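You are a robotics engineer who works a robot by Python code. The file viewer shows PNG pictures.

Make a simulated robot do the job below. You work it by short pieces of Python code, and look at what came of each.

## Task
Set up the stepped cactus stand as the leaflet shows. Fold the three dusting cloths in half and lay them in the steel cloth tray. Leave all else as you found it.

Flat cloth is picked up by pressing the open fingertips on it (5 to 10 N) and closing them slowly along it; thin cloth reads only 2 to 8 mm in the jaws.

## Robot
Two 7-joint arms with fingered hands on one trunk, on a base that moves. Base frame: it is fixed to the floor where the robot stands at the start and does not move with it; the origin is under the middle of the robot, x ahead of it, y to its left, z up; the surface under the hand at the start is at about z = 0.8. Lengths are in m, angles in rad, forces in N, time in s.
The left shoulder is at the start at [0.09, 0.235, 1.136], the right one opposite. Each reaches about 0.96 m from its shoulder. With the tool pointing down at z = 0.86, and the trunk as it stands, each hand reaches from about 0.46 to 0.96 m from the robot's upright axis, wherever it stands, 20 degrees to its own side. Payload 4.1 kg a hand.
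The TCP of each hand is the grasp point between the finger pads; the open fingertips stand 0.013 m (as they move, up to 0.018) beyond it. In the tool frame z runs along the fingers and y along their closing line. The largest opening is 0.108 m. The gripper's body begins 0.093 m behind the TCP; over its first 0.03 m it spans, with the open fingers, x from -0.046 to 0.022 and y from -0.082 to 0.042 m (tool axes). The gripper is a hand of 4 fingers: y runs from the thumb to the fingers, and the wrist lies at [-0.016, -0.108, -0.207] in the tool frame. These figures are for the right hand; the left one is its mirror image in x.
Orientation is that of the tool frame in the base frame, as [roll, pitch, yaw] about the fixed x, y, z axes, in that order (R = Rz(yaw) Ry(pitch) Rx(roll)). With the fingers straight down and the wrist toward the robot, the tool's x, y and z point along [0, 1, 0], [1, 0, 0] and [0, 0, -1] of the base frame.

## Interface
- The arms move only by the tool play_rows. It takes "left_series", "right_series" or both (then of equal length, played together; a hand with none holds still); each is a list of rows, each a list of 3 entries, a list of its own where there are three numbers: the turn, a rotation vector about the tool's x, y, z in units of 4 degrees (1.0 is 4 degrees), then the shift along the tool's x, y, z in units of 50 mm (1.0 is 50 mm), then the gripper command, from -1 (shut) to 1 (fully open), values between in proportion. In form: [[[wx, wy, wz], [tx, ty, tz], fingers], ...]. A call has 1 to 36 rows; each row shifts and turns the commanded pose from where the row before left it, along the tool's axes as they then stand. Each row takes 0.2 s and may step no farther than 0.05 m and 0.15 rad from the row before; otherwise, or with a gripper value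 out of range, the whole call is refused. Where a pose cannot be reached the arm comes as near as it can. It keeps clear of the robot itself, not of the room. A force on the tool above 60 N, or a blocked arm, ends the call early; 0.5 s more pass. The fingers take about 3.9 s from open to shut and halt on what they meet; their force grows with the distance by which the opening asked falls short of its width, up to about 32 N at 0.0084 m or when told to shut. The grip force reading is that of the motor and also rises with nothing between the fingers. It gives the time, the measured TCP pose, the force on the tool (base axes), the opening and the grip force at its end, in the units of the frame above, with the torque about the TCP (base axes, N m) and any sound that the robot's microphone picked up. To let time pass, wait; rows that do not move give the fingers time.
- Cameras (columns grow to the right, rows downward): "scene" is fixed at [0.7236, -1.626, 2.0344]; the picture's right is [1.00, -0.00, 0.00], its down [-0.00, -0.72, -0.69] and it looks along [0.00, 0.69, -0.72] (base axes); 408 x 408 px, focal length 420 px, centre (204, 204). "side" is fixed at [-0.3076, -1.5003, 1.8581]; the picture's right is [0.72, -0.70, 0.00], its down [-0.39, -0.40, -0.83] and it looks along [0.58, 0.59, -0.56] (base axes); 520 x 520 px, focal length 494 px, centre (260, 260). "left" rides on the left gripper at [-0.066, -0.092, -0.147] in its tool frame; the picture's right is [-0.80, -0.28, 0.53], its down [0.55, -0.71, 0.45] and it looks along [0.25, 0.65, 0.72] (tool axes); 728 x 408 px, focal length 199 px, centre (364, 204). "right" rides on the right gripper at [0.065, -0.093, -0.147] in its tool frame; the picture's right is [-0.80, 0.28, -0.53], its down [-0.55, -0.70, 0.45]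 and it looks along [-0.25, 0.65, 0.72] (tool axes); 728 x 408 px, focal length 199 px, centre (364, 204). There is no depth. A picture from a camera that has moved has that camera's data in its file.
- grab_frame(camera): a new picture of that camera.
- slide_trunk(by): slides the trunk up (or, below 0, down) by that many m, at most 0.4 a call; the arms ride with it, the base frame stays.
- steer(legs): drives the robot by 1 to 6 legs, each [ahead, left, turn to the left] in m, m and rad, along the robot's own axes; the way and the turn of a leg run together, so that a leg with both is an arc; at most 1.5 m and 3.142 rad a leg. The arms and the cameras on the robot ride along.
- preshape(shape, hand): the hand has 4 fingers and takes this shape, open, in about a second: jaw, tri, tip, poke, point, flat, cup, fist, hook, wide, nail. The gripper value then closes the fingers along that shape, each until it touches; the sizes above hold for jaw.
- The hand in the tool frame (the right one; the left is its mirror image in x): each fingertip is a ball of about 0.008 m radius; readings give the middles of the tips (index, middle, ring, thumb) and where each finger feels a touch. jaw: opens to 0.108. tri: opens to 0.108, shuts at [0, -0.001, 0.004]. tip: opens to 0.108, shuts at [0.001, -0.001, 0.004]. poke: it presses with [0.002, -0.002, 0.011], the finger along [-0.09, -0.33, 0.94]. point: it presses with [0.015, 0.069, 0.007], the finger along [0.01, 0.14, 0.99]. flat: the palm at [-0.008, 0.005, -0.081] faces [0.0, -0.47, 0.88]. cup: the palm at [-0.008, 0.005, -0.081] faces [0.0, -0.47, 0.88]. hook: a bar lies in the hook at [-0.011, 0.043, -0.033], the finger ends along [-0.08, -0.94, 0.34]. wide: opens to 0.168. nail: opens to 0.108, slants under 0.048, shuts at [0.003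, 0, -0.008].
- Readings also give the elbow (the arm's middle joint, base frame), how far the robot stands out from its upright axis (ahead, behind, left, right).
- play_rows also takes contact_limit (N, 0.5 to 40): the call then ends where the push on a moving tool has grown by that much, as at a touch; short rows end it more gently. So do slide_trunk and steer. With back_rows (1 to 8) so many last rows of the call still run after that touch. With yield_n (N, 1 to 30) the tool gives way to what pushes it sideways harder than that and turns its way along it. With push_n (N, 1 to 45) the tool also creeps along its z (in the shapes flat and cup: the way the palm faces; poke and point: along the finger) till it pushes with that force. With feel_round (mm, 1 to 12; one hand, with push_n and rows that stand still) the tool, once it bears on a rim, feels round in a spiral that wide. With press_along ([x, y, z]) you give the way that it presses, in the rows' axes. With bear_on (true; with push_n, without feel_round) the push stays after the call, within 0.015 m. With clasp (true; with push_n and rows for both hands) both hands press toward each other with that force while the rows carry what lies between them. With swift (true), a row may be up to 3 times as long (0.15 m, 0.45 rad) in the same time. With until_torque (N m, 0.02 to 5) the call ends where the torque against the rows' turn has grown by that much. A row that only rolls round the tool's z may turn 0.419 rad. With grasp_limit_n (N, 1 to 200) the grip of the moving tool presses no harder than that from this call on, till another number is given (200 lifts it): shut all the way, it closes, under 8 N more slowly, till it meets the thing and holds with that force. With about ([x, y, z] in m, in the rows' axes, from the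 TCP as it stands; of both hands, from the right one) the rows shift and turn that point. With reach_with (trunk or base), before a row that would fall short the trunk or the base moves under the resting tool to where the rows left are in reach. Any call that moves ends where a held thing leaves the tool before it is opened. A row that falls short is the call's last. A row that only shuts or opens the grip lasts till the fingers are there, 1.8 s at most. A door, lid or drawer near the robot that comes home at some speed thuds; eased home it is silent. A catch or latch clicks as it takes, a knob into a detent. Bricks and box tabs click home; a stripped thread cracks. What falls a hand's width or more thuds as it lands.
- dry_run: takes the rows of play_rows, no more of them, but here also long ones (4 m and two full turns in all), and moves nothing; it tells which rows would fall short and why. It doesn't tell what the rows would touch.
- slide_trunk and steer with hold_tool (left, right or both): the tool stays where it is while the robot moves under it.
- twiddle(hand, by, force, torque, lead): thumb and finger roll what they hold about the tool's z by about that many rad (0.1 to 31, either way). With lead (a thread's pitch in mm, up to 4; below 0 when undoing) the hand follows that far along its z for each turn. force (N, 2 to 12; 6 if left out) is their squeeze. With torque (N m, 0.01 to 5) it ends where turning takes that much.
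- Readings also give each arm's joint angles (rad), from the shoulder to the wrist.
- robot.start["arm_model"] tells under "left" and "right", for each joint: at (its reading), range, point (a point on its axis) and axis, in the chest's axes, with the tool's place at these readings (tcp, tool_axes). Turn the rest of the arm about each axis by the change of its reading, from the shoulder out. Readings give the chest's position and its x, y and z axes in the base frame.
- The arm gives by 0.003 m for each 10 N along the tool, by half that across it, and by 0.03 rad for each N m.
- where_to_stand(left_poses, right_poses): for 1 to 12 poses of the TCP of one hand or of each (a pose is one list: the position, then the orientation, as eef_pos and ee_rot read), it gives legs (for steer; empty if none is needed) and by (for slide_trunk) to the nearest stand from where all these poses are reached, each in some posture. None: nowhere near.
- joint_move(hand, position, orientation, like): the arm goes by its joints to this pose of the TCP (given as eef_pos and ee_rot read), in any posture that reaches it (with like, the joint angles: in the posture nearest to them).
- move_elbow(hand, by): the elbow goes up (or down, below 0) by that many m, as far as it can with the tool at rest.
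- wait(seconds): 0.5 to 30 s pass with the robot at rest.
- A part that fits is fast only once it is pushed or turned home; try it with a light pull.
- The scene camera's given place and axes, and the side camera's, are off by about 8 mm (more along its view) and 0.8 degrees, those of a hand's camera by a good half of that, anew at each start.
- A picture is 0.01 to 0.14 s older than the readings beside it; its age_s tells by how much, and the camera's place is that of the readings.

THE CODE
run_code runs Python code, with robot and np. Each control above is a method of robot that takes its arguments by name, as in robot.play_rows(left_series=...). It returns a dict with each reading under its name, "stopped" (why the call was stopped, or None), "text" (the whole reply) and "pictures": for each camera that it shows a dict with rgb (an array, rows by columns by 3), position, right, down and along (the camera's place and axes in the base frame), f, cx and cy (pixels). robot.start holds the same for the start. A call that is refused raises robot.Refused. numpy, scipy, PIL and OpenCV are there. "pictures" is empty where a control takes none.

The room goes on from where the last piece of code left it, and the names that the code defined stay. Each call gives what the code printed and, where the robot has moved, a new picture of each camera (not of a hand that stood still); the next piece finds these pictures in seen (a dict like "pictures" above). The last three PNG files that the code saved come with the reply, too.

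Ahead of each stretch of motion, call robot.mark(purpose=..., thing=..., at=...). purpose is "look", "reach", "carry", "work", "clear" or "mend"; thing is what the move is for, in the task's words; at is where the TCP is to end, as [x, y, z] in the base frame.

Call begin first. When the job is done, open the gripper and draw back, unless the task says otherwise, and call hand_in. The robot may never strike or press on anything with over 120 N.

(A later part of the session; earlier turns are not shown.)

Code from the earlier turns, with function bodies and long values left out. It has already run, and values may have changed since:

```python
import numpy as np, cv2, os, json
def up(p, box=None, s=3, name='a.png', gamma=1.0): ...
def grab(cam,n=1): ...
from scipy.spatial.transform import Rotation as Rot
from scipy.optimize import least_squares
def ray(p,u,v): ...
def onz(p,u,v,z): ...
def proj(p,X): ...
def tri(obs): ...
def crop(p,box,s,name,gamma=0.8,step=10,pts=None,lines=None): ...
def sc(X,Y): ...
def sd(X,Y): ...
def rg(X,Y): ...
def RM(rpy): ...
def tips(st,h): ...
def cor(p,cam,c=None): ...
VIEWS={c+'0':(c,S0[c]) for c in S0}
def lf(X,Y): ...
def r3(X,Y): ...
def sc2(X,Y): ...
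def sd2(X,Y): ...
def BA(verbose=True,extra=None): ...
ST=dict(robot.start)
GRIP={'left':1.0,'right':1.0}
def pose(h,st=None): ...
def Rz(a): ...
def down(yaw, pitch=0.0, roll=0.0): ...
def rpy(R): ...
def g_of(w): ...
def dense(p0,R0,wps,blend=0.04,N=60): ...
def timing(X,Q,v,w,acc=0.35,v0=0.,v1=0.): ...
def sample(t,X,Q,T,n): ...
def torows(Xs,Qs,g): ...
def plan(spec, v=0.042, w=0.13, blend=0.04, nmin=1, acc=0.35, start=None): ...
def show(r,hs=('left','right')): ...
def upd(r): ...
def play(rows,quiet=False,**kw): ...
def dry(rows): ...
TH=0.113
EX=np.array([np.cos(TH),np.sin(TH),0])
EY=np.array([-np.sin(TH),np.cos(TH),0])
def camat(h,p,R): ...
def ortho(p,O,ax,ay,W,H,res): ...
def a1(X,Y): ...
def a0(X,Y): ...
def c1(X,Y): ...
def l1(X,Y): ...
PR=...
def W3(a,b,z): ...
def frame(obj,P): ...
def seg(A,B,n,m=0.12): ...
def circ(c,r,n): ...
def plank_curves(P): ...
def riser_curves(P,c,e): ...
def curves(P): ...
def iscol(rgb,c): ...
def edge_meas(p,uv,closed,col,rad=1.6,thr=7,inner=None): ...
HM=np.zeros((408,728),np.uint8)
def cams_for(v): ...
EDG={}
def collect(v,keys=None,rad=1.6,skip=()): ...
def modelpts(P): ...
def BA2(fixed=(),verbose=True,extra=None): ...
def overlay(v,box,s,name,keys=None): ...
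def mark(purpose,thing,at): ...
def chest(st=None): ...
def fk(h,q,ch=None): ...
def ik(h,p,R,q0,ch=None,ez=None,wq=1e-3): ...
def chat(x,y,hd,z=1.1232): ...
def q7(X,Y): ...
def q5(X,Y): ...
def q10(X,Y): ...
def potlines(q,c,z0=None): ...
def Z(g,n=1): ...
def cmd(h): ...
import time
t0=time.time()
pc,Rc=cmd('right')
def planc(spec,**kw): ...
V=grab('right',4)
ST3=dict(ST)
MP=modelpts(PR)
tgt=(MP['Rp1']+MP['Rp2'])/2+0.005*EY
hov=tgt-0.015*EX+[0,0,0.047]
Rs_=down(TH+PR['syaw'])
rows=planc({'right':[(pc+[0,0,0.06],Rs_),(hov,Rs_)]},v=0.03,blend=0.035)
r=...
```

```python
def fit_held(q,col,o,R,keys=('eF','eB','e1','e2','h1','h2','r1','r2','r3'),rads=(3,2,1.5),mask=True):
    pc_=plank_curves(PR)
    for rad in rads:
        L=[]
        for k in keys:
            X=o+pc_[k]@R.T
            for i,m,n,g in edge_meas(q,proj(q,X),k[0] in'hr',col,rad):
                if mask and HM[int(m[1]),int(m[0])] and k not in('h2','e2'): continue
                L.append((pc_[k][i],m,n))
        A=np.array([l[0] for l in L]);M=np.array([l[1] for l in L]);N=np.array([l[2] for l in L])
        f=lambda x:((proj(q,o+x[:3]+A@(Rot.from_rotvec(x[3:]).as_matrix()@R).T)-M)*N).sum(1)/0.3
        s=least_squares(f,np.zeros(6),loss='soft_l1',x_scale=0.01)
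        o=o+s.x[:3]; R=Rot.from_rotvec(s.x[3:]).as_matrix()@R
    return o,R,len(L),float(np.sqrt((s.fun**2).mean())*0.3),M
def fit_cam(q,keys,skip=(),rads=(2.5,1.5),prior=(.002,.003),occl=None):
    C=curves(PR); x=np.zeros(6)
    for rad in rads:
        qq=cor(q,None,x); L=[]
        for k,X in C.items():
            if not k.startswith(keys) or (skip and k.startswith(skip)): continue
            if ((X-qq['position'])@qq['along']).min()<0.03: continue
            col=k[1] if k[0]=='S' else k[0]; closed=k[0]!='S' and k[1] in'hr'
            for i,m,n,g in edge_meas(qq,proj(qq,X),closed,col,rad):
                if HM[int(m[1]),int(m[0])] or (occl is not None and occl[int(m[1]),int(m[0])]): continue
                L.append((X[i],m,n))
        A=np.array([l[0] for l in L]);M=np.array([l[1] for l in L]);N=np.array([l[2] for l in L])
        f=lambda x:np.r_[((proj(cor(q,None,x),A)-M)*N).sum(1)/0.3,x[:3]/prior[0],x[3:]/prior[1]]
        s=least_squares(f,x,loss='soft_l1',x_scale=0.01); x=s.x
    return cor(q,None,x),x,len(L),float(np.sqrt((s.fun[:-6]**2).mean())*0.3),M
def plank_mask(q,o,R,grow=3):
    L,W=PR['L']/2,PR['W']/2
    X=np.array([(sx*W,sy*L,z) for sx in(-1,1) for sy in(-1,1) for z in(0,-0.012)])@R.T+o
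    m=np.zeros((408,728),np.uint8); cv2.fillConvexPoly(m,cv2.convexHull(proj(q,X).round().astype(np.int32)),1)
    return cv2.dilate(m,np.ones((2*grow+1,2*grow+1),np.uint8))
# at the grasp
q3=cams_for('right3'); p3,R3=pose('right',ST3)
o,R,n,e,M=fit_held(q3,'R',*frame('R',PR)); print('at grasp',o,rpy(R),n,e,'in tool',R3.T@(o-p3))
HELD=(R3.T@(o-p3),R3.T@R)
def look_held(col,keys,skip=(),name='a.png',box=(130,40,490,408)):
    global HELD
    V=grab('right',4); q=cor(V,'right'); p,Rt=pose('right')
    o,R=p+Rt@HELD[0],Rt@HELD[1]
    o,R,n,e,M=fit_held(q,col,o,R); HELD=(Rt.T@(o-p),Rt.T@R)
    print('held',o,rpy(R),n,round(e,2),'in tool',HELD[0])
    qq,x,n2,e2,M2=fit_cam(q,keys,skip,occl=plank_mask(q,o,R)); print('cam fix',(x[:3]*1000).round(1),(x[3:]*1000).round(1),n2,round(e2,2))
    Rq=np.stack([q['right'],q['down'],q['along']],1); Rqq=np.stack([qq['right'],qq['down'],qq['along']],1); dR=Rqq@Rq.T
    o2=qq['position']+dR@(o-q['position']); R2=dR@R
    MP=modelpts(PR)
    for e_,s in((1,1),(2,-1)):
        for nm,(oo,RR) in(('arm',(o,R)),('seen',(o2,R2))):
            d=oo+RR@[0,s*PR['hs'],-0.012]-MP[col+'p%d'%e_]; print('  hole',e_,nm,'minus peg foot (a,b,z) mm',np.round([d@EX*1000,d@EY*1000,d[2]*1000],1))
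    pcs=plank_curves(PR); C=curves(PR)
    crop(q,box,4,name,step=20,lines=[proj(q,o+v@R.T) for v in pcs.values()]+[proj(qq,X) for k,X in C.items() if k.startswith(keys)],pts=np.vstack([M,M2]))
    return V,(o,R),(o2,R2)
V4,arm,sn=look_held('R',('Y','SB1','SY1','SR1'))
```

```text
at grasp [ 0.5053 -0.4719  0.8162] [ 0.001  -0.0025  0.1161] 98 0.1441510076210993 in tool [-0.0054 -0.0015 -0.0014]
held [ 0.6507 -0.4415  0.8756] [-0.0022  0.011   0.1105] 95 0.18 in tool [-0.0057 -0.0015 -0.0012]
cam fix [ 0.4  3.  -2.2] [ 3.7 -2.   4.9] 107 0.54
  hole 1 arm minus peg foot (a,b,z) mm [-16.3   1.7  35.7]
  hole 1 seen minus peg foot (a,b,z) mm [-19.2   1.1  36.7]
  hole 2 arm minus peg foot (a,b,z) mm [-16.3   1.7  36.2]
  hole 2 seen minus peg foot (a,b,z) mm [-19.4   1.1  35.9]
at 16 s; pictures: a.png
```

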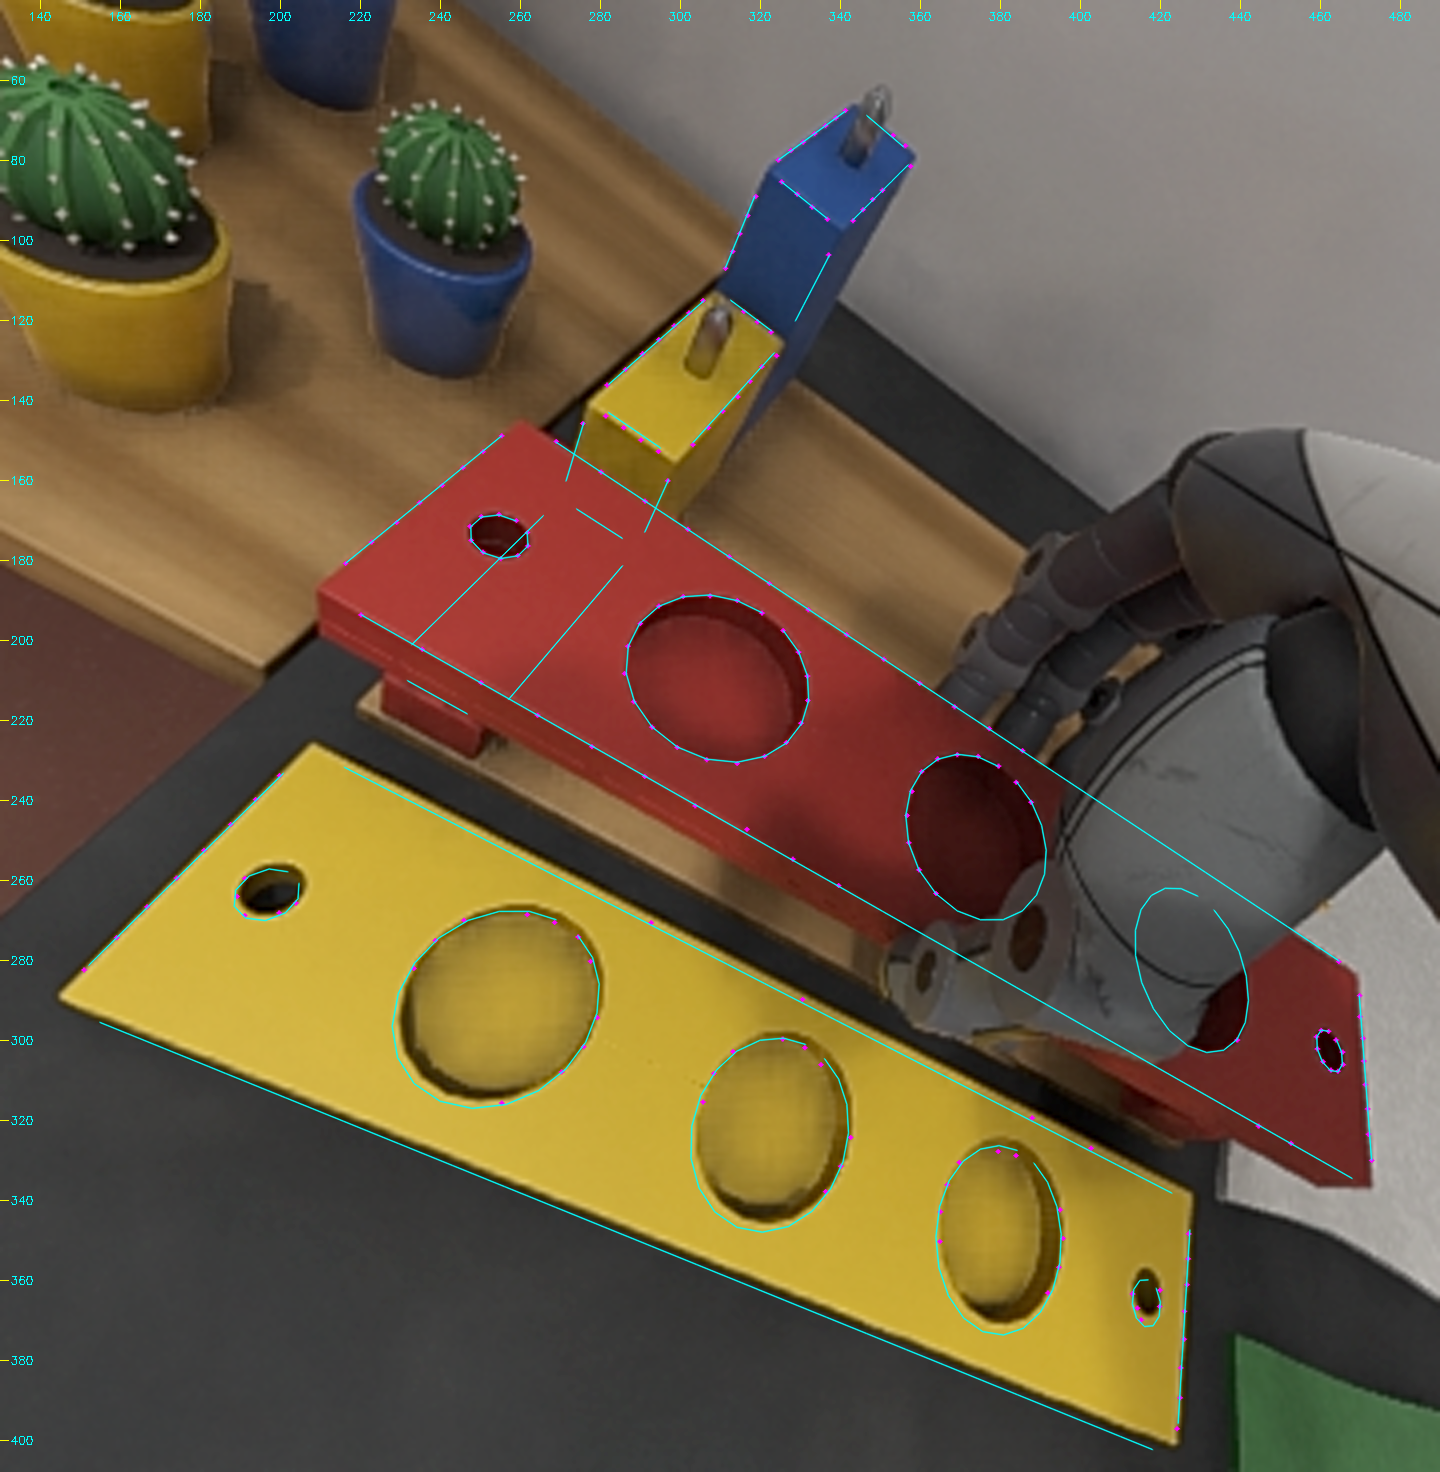

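```python
VIEWS['right4']=('right',V4)
def collect2(v,keys,skip=(),occl=None,rad=1.6):
    L=collect(v,keys=keys,skip=skip,rad=rad)
    if occl is not None: EDG[v]=[l for l in L if not occl[int(l[2][1]),int(l[2][0])]]
collect('right2',skip=('SR2','SY2','SB2F','SB2v'))
collect2('right3',('B','S'),skip=('SR2','SY2F','SY2v','SB2v'))
collect2('right4',('SB1','SY1'),occl=plank_mask(cor(V4,'right'),*arm))
BA2()
overlay('right3',(420,80,530,170),10,'b.png',keys=('S',))
V4,arm,sn=look_held('R',('SB1','SY1'))
```

```text
cost 161.43853910168994 1753
scene [-0.7  6.2 -2.7] [ 0.03 -1.3  -0.89] sd [5.7 5.3 5.7] [0.17 0.2  0.19]
side [5.4 3.4 2.6] [-0.51 -0.19  0.38] sd [5.8 5.3 5.6] [0.17 0.17 0.17]
left [ 0.9 -1.7 -1.1] [ 0.44 -0.15  0.34] sd [2.9 2.8 2.9] [0.31 0.33 0.19]
right [-4.3 -0.   0. ] [ 0.14 -0.07  0.48] sd [3.2 2.  2.1] [0.09 0.08 0.11]
{'sa': '0.6792±0.0019', 'sb': '-0.5141±0.0027', 'syaw': '-0.0025±0.0027', 'z0': '0.8275±0.0026', 'dz': '0.0398±0.0001', 'pitch': '0.0663±0.0002', 'hs': '0.1181±0.0003', 'rw': '0.0239±0.0001', 'Ra': '0.4500±0.0020', 'Rb': '-0.5260±0.0028', 'Ryaw': '0.0004±0.0026', 'Ya': '0.5328±0.0020', 'Yb': '-0.5130±0.0028', 'Yyaw': '-0.0005±0.0027', 'Ba': '0.3677±0.0020', 'Bb': '-0.5334±0.0029', 'Byaw': '0.0108±0.0025', 'L': '0.2641±0.0006', 'W': '0.0559±0.0001', 'zt': '0.8160±0.0026', 'rs': '0.0680±0.0002', 'rr': '0.0196±0.0001', 'hr': '0.0052±0.0000'}
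{'right0': (318, 0.2), 'right1': (419, 0.19), 'right2': (378, 0.19), 'right3': (202, 0.23), 'right4': (48, 0.29)}
  res tbFR scene0 [-1.5 -0.1]
left0 [-0.2 -0.1 -0.1  0.1 -0.1  0.1]
right0 [-0.1 -0.2 -0.   0.1  0.2 -0.3]
left1 [ 0.2  0.1  0.1 -0.   0.1  0. ]
right1 [ 0.1  0.  -0.1  0.1  0.1  0.2]
right2 [-0.   0.1 -0.  -0.1 -0.2  0.1]
right3 [-0.  -0.1  0.1  0.1 -0.1  0.2]
right4 [-0.   0.2  0.  -0.2 -0.  -0. ]
held [ 0.6506 -0.4417  0.8756] [-0.002   0.0118  0.1109] 96 0.17 in tool [-0.0058 -0.0016 -0.0012]
cam fix [ 0.1  0.3 -0.1] [-0.2 -0.7  0.4] 48 0.29
  hole 1 arm minus peg foot (a,b,z) mm [-16.4   1.7  35.8]
  hole 1 seen minus peg foot (a,b,z) mm [-16.8   1.5  35.8]
  hole 2 arm minus peg foot (a,b,z) mm [-16.4   1.7  36.3]
  hole 2 seen minus peg foot (a,b,z) mm [-16.7   1.5  36.1]
at 16 s; pictures: b.png, a.png
```

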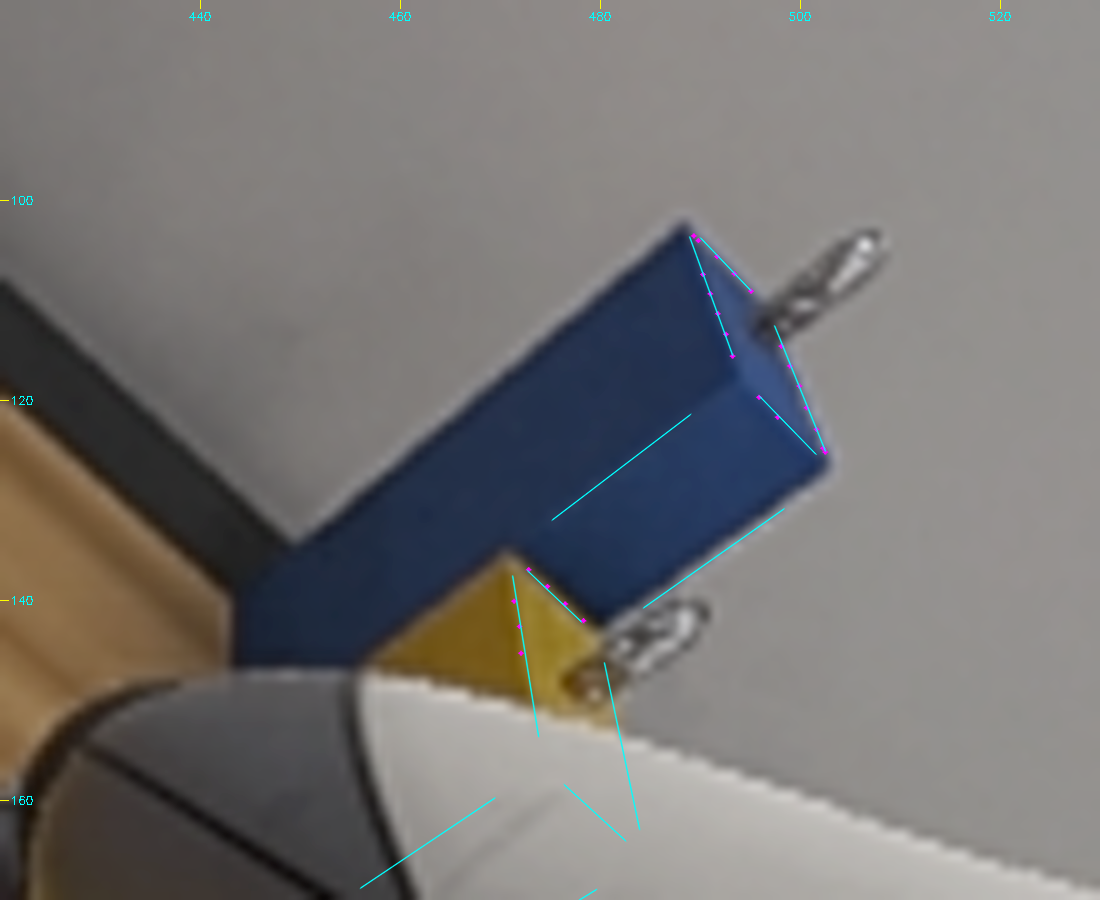

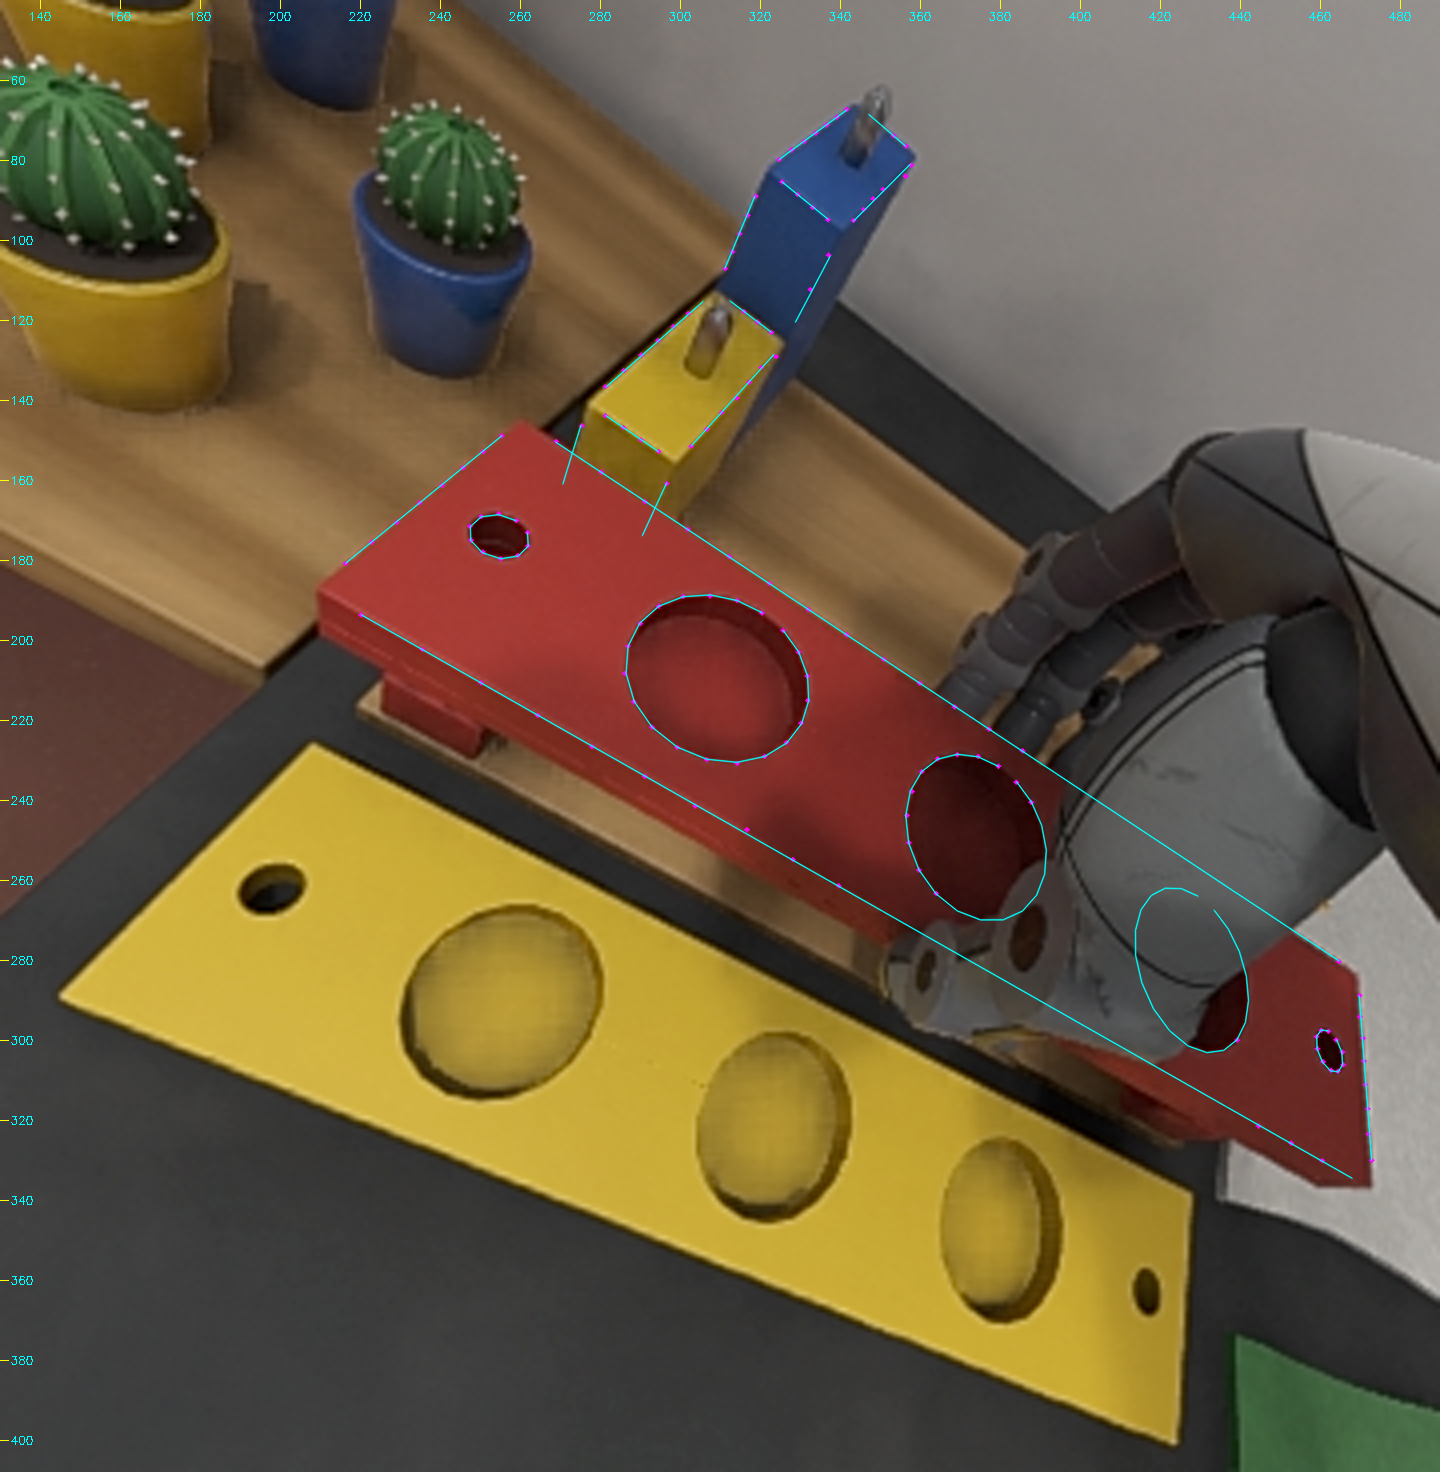

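```python
CMD={}
def getcmd(h):
    if h not in CMD: CMD[h]=cmd(h)
    return CMD[h]
def integ(p,R,rows):
    for w,t,g in rows:
        p=p+R@(np.array(t)*0.05); R=R@Rot.from_rotvec(np.array(w)*np.radians(4)).as_matrix()
    return p,R
def planc(spec,**kw): return plan(spec,start={h:getcmd(h) for h in spec},**kw)
def play(rows,quiet=False,**kw):
    n=len(next(iter(rows.values())))
    for i in range(0,n,36):
        r=upd(robot.play_rows(**{k:v[i:i+36] for k,v in rows.items()},**kw))
        if r['stopped']: break
    for k,v in rows.items():
        h=k.split('_')[0]; GRIP[h]=v[-1][2]
        if h in CMD:
            if r['stopped'] or any(x in kw for x in('push_n','yield_n','reach_with')): del CMD[h]
            else:
                CMD[h]=integ(*CMD[h],v)
                if np.linalg.norm(CMD[h][0]-pose(h)[0])>0.005: print('!! off command',h,CMD[h][0]); del CMD[h]
    if not quiet: show(r,[k.split('_')[0] for k in rows])
    return r
def seat_pose(col,dz):
    MP=modelpts(PR); o=(MP[col+'p1']+MP[col+'p2'])/2+[0,0,0.012+dz]; Rp=frame('S',PR)[1]
    Rt=Rp@HELD[1].T
    return o-Rt@HELD[0],Rt
q_=cams_for('right4'); MP=modelpts(PR)
for hgt in(0.014,0.016,0.018,0.02): print(hgt,proj(q_,MP['Yp1']+[0,0,hgt]),proj(cams_for('right3'),MP['Bp2']+[0,0,hgt]))
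p1,R1=seat_pose('R',0.024); print(p1,rpy(R1))
mark('carry','red plank',seat_pose('R',0)[0])
play(planc({'right':[(p1+[0,0,0.009],R1),(p1,R1)]},v=0.008,acc=1))
V5,arm,sn=look_held('R',('SB1','SY1'))
```

```text
0.014 [308.532  122.9084] [504.0135 107.3946]
0.016 [309.1673 121.4468] [505.274  106.4216]
0.018 [309.8117 119.9643] [506.5457 105.4401]
0.02 [310.4654 118.4604] [507.8285 104.4498]
[ 0.6679 -0.4355  0.8624] [ 3.1314 -0.004   1.6837]
t 16.9 stopped: None
  right [ 0.6675 -0.4352  0.8624] [3.136 0.    1.684] F [0.0, 0.4, -1.4] T [0.06, -0.05, -0.06] w 0.0447 gf 24.7
   > right_touch: [[0.0085, 0.0265, 0.0042], [-0.01, 0.0257, 0.0039], [-0.0274, 0.0256, 0.0001], [-0.0032, -0.0301, 0.0028]]
   > right joints allow a turn about the tool's z of: [5.76, -0.349]
held [ 0.6663 -0.4412  0.8637] [0.0026 0.0021 0.1155] 93 0.21 in tool [-0.0058 -0.0018 -0.0013]
cam fix [ 0.1  0.4 -0.1] [-0.5 -1.7  2.1] 47 0.22
  hole 1 arm minus peg foot (a,b,z) mm [-1.2  0.5 24.5]
  hole 1 seen minus peg foot (a,b,z) mm [-1.6  0.4 24.5]
  hole 2 arm minus peg foot (a,b,z) mm [-0.   0.5 23.8]
  hole 2 seen minus peg foot (a,b,z) mm [-0.7  0.4 23.3]
at 17 s; pictures: scene, right, side, a.png
```

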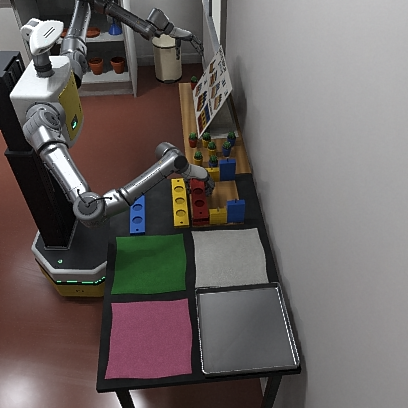

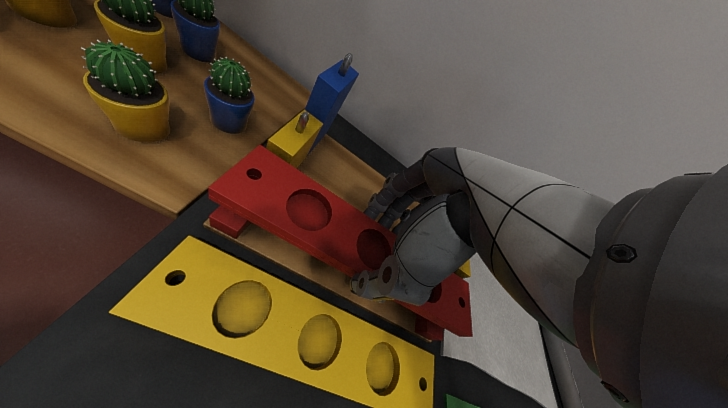

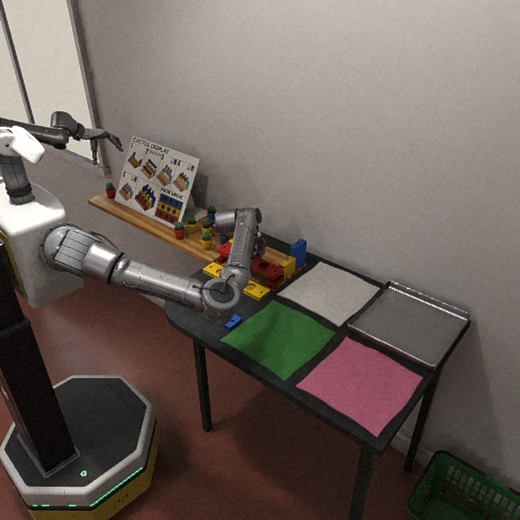

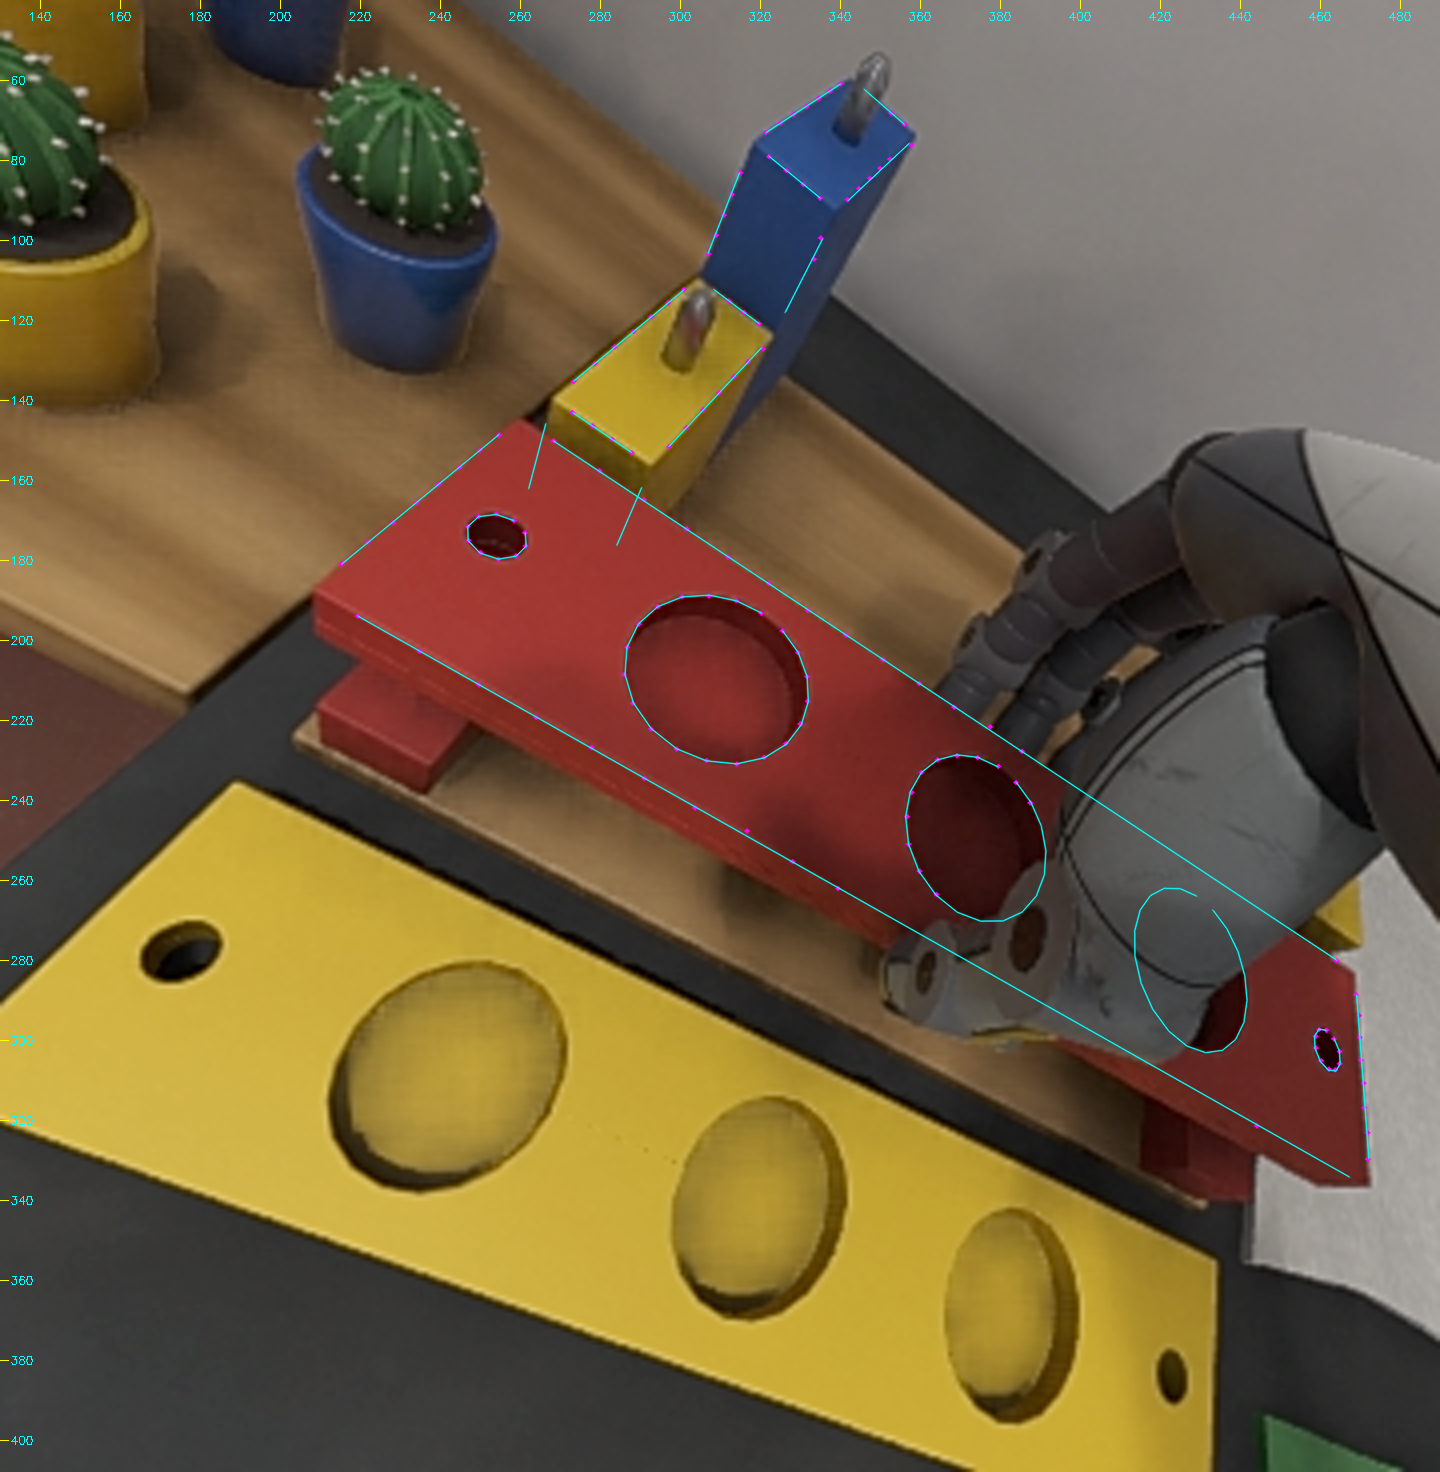

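```python
pc,Rc=getcmd('right')
p2=pc+0.001*EX-0.0004*EY; R2=Rz(-0.002)@Rc
r=play(planc({'right':[(p2-[0,0,0.003],R2),(p2-[0,0,0.028],R2)]},v=0.005,acc=2,blend=0.001),contact_limit=8)
V6,arm,sn=look_held('R',('SB1','SY1'))
```

```text
t 18.8 stopped: stopped in row 6 (right hand): the force on the tool changed by as much as was asked; the commanded pose now lies on the row's line, as far along as the tool got
  right [ 0.6684 -0.4355  0.8427] [3.136 0.    1.684] F [1.3, 0.7, -0.1] T [-0.11, 0.14, -0.17] w 0.0449 gf 24.4
   > right_touch: [[0.0082, 0.0249, 0.0043], [-0.0106, 0.0248, 0.0046], [-0.0268, 0.0248, -0.0003], [-0.0027, -0.0308, 0.003]]
   > right joints allow a turn about the tool's z of: [5.76, -0.349]
   > stopped in row 6 (right hand): the force on the tool changed by as much as was asked; the commanded pose now lies on the row's line, as far along as the tool got
held [ 0.6669 -0.4412  0.8441] [0.0023 0.0026 0.1234] 92 0.2 in tool [-0.0055 -0.0021 -0.0014]
cam fix [ 0.3  0.1 -0.1] [-1.7 -2.5  1.2] 52 0.25
  hole 1 arm minus peg foot (a,b,z) mm [-1.6  0.4  4.8]
  hole 1 seen minus peg foot (a,b,z) mm [-1.9  0.3  4.9]
  hole 2 arm minus peg foot (a,b,z) mm [1.5 0.4 4.3]
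  hole 2 seen minus peg foot (a,b,z) mm [1.  0.4 3.8]
at 19 s; pictures: scene, right, side, a.png
```

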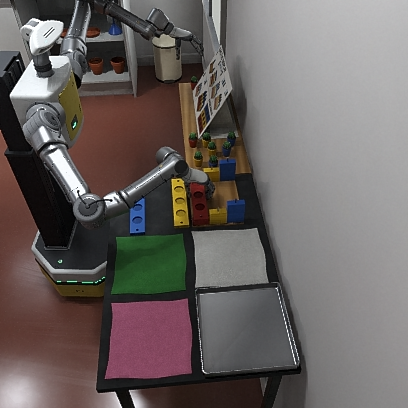

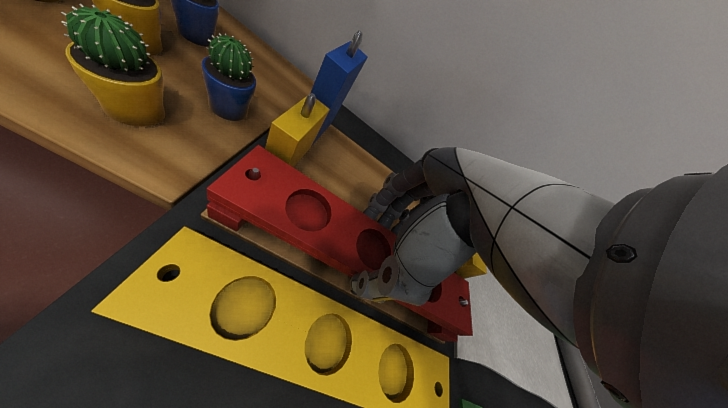

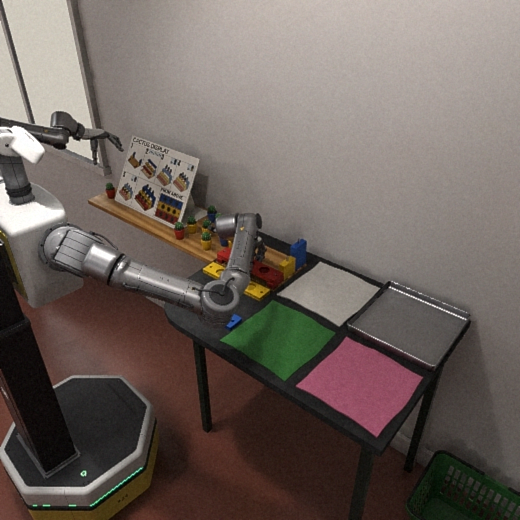

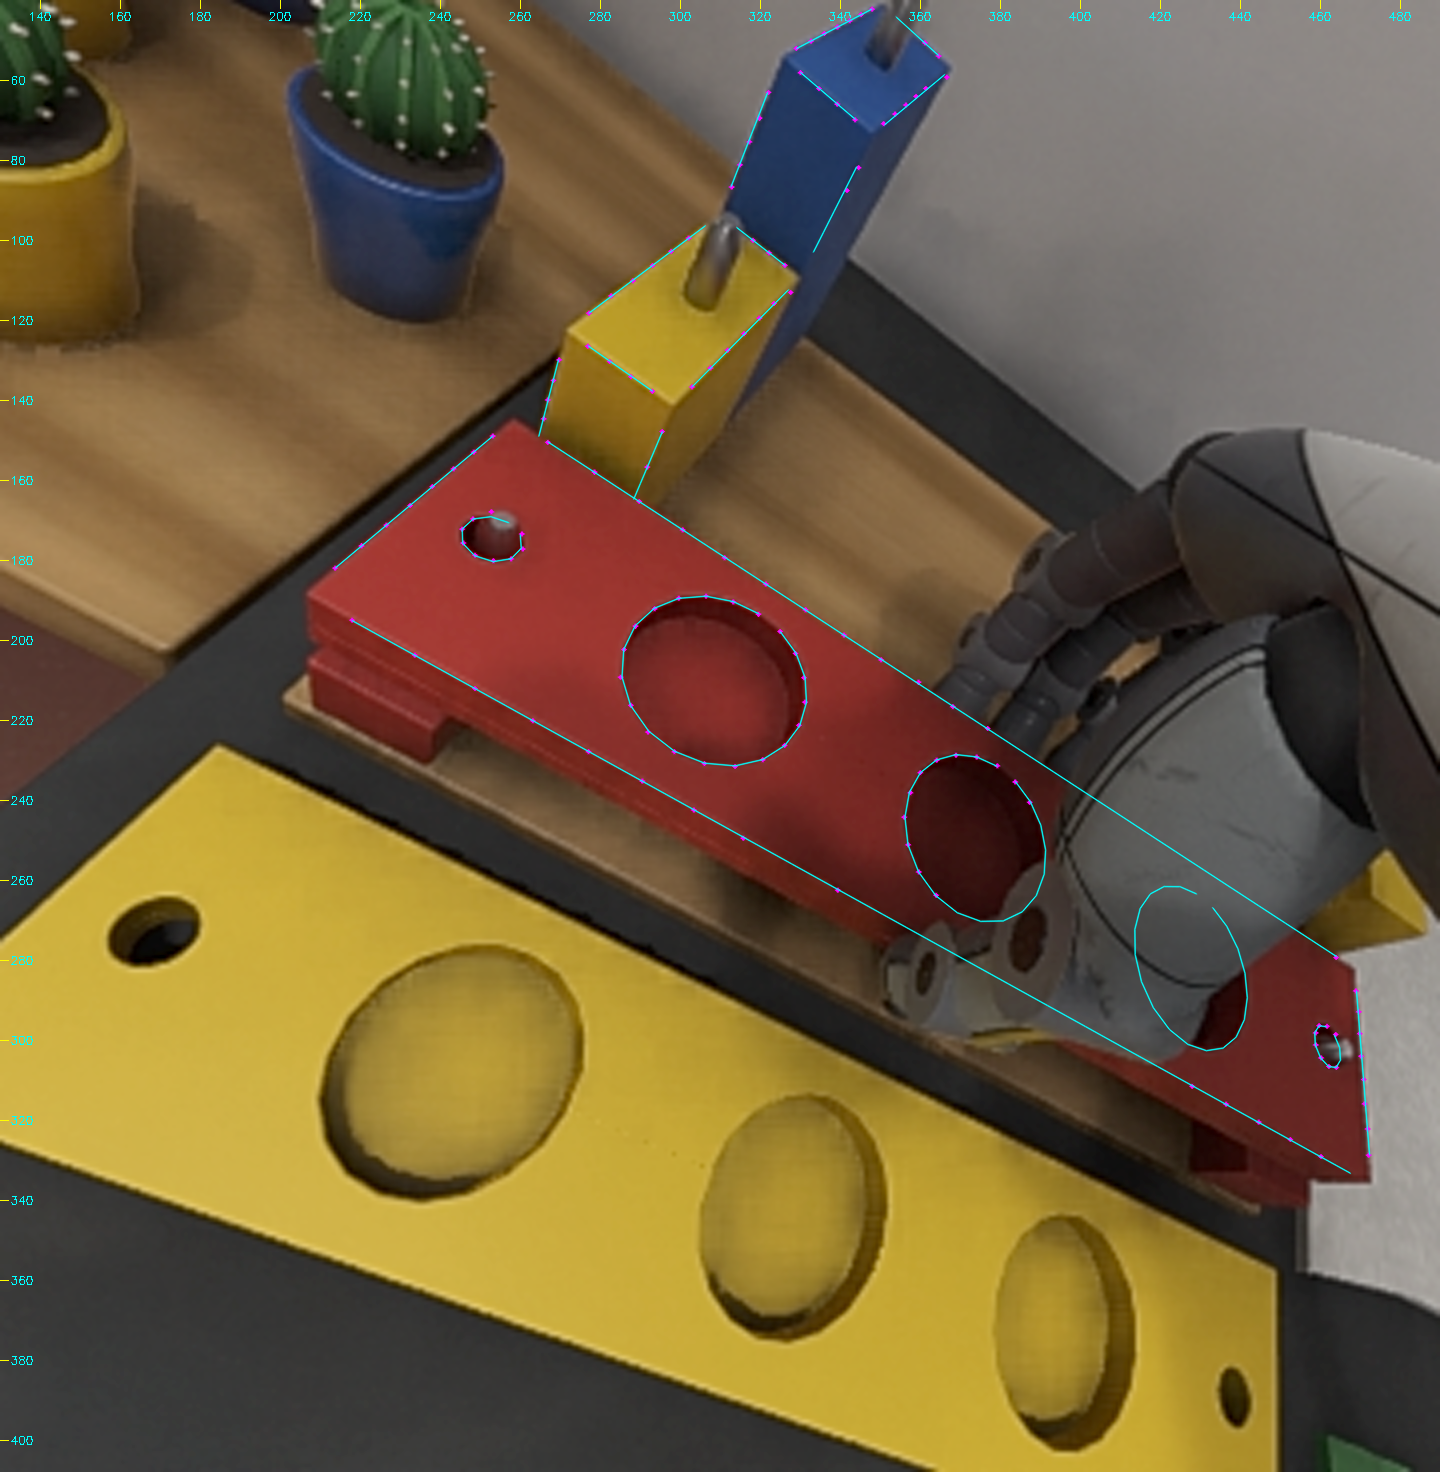

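```python
q=cor(V6,'right'); o,R=arm; L_,W_=PR['L']/2,PR['W']/2
pts=[proj(q,o+R@[-W_,L_,-t]) for t in(0,0.010,0.012,0.014,0.016)]
C=curves(PR)
crop(q,(195,175,275,240),16,'a.png',step=5,pts=pts,lines=[proj(q,C[k]) for k in('SR1F','SR1o','SR1i')],gamma=0.6)
crop(q,(195,175,275,240),16,'b.png',step=5,gamma=0.6)
pts=[proj(q,o+R@[-W_,-L_,-t]) for t in(0,0.010,0.012,0.014,0.016)]
crop(q,(415,290,485,350),16,'c.png',step=5,pts=pts,lines=[proj(q,C[k]) for k in('SR2F','SR2o','SR2i')],gamma=0.5)
```

```text
at 19 s; pictures: a.png, b.png, c.png
```

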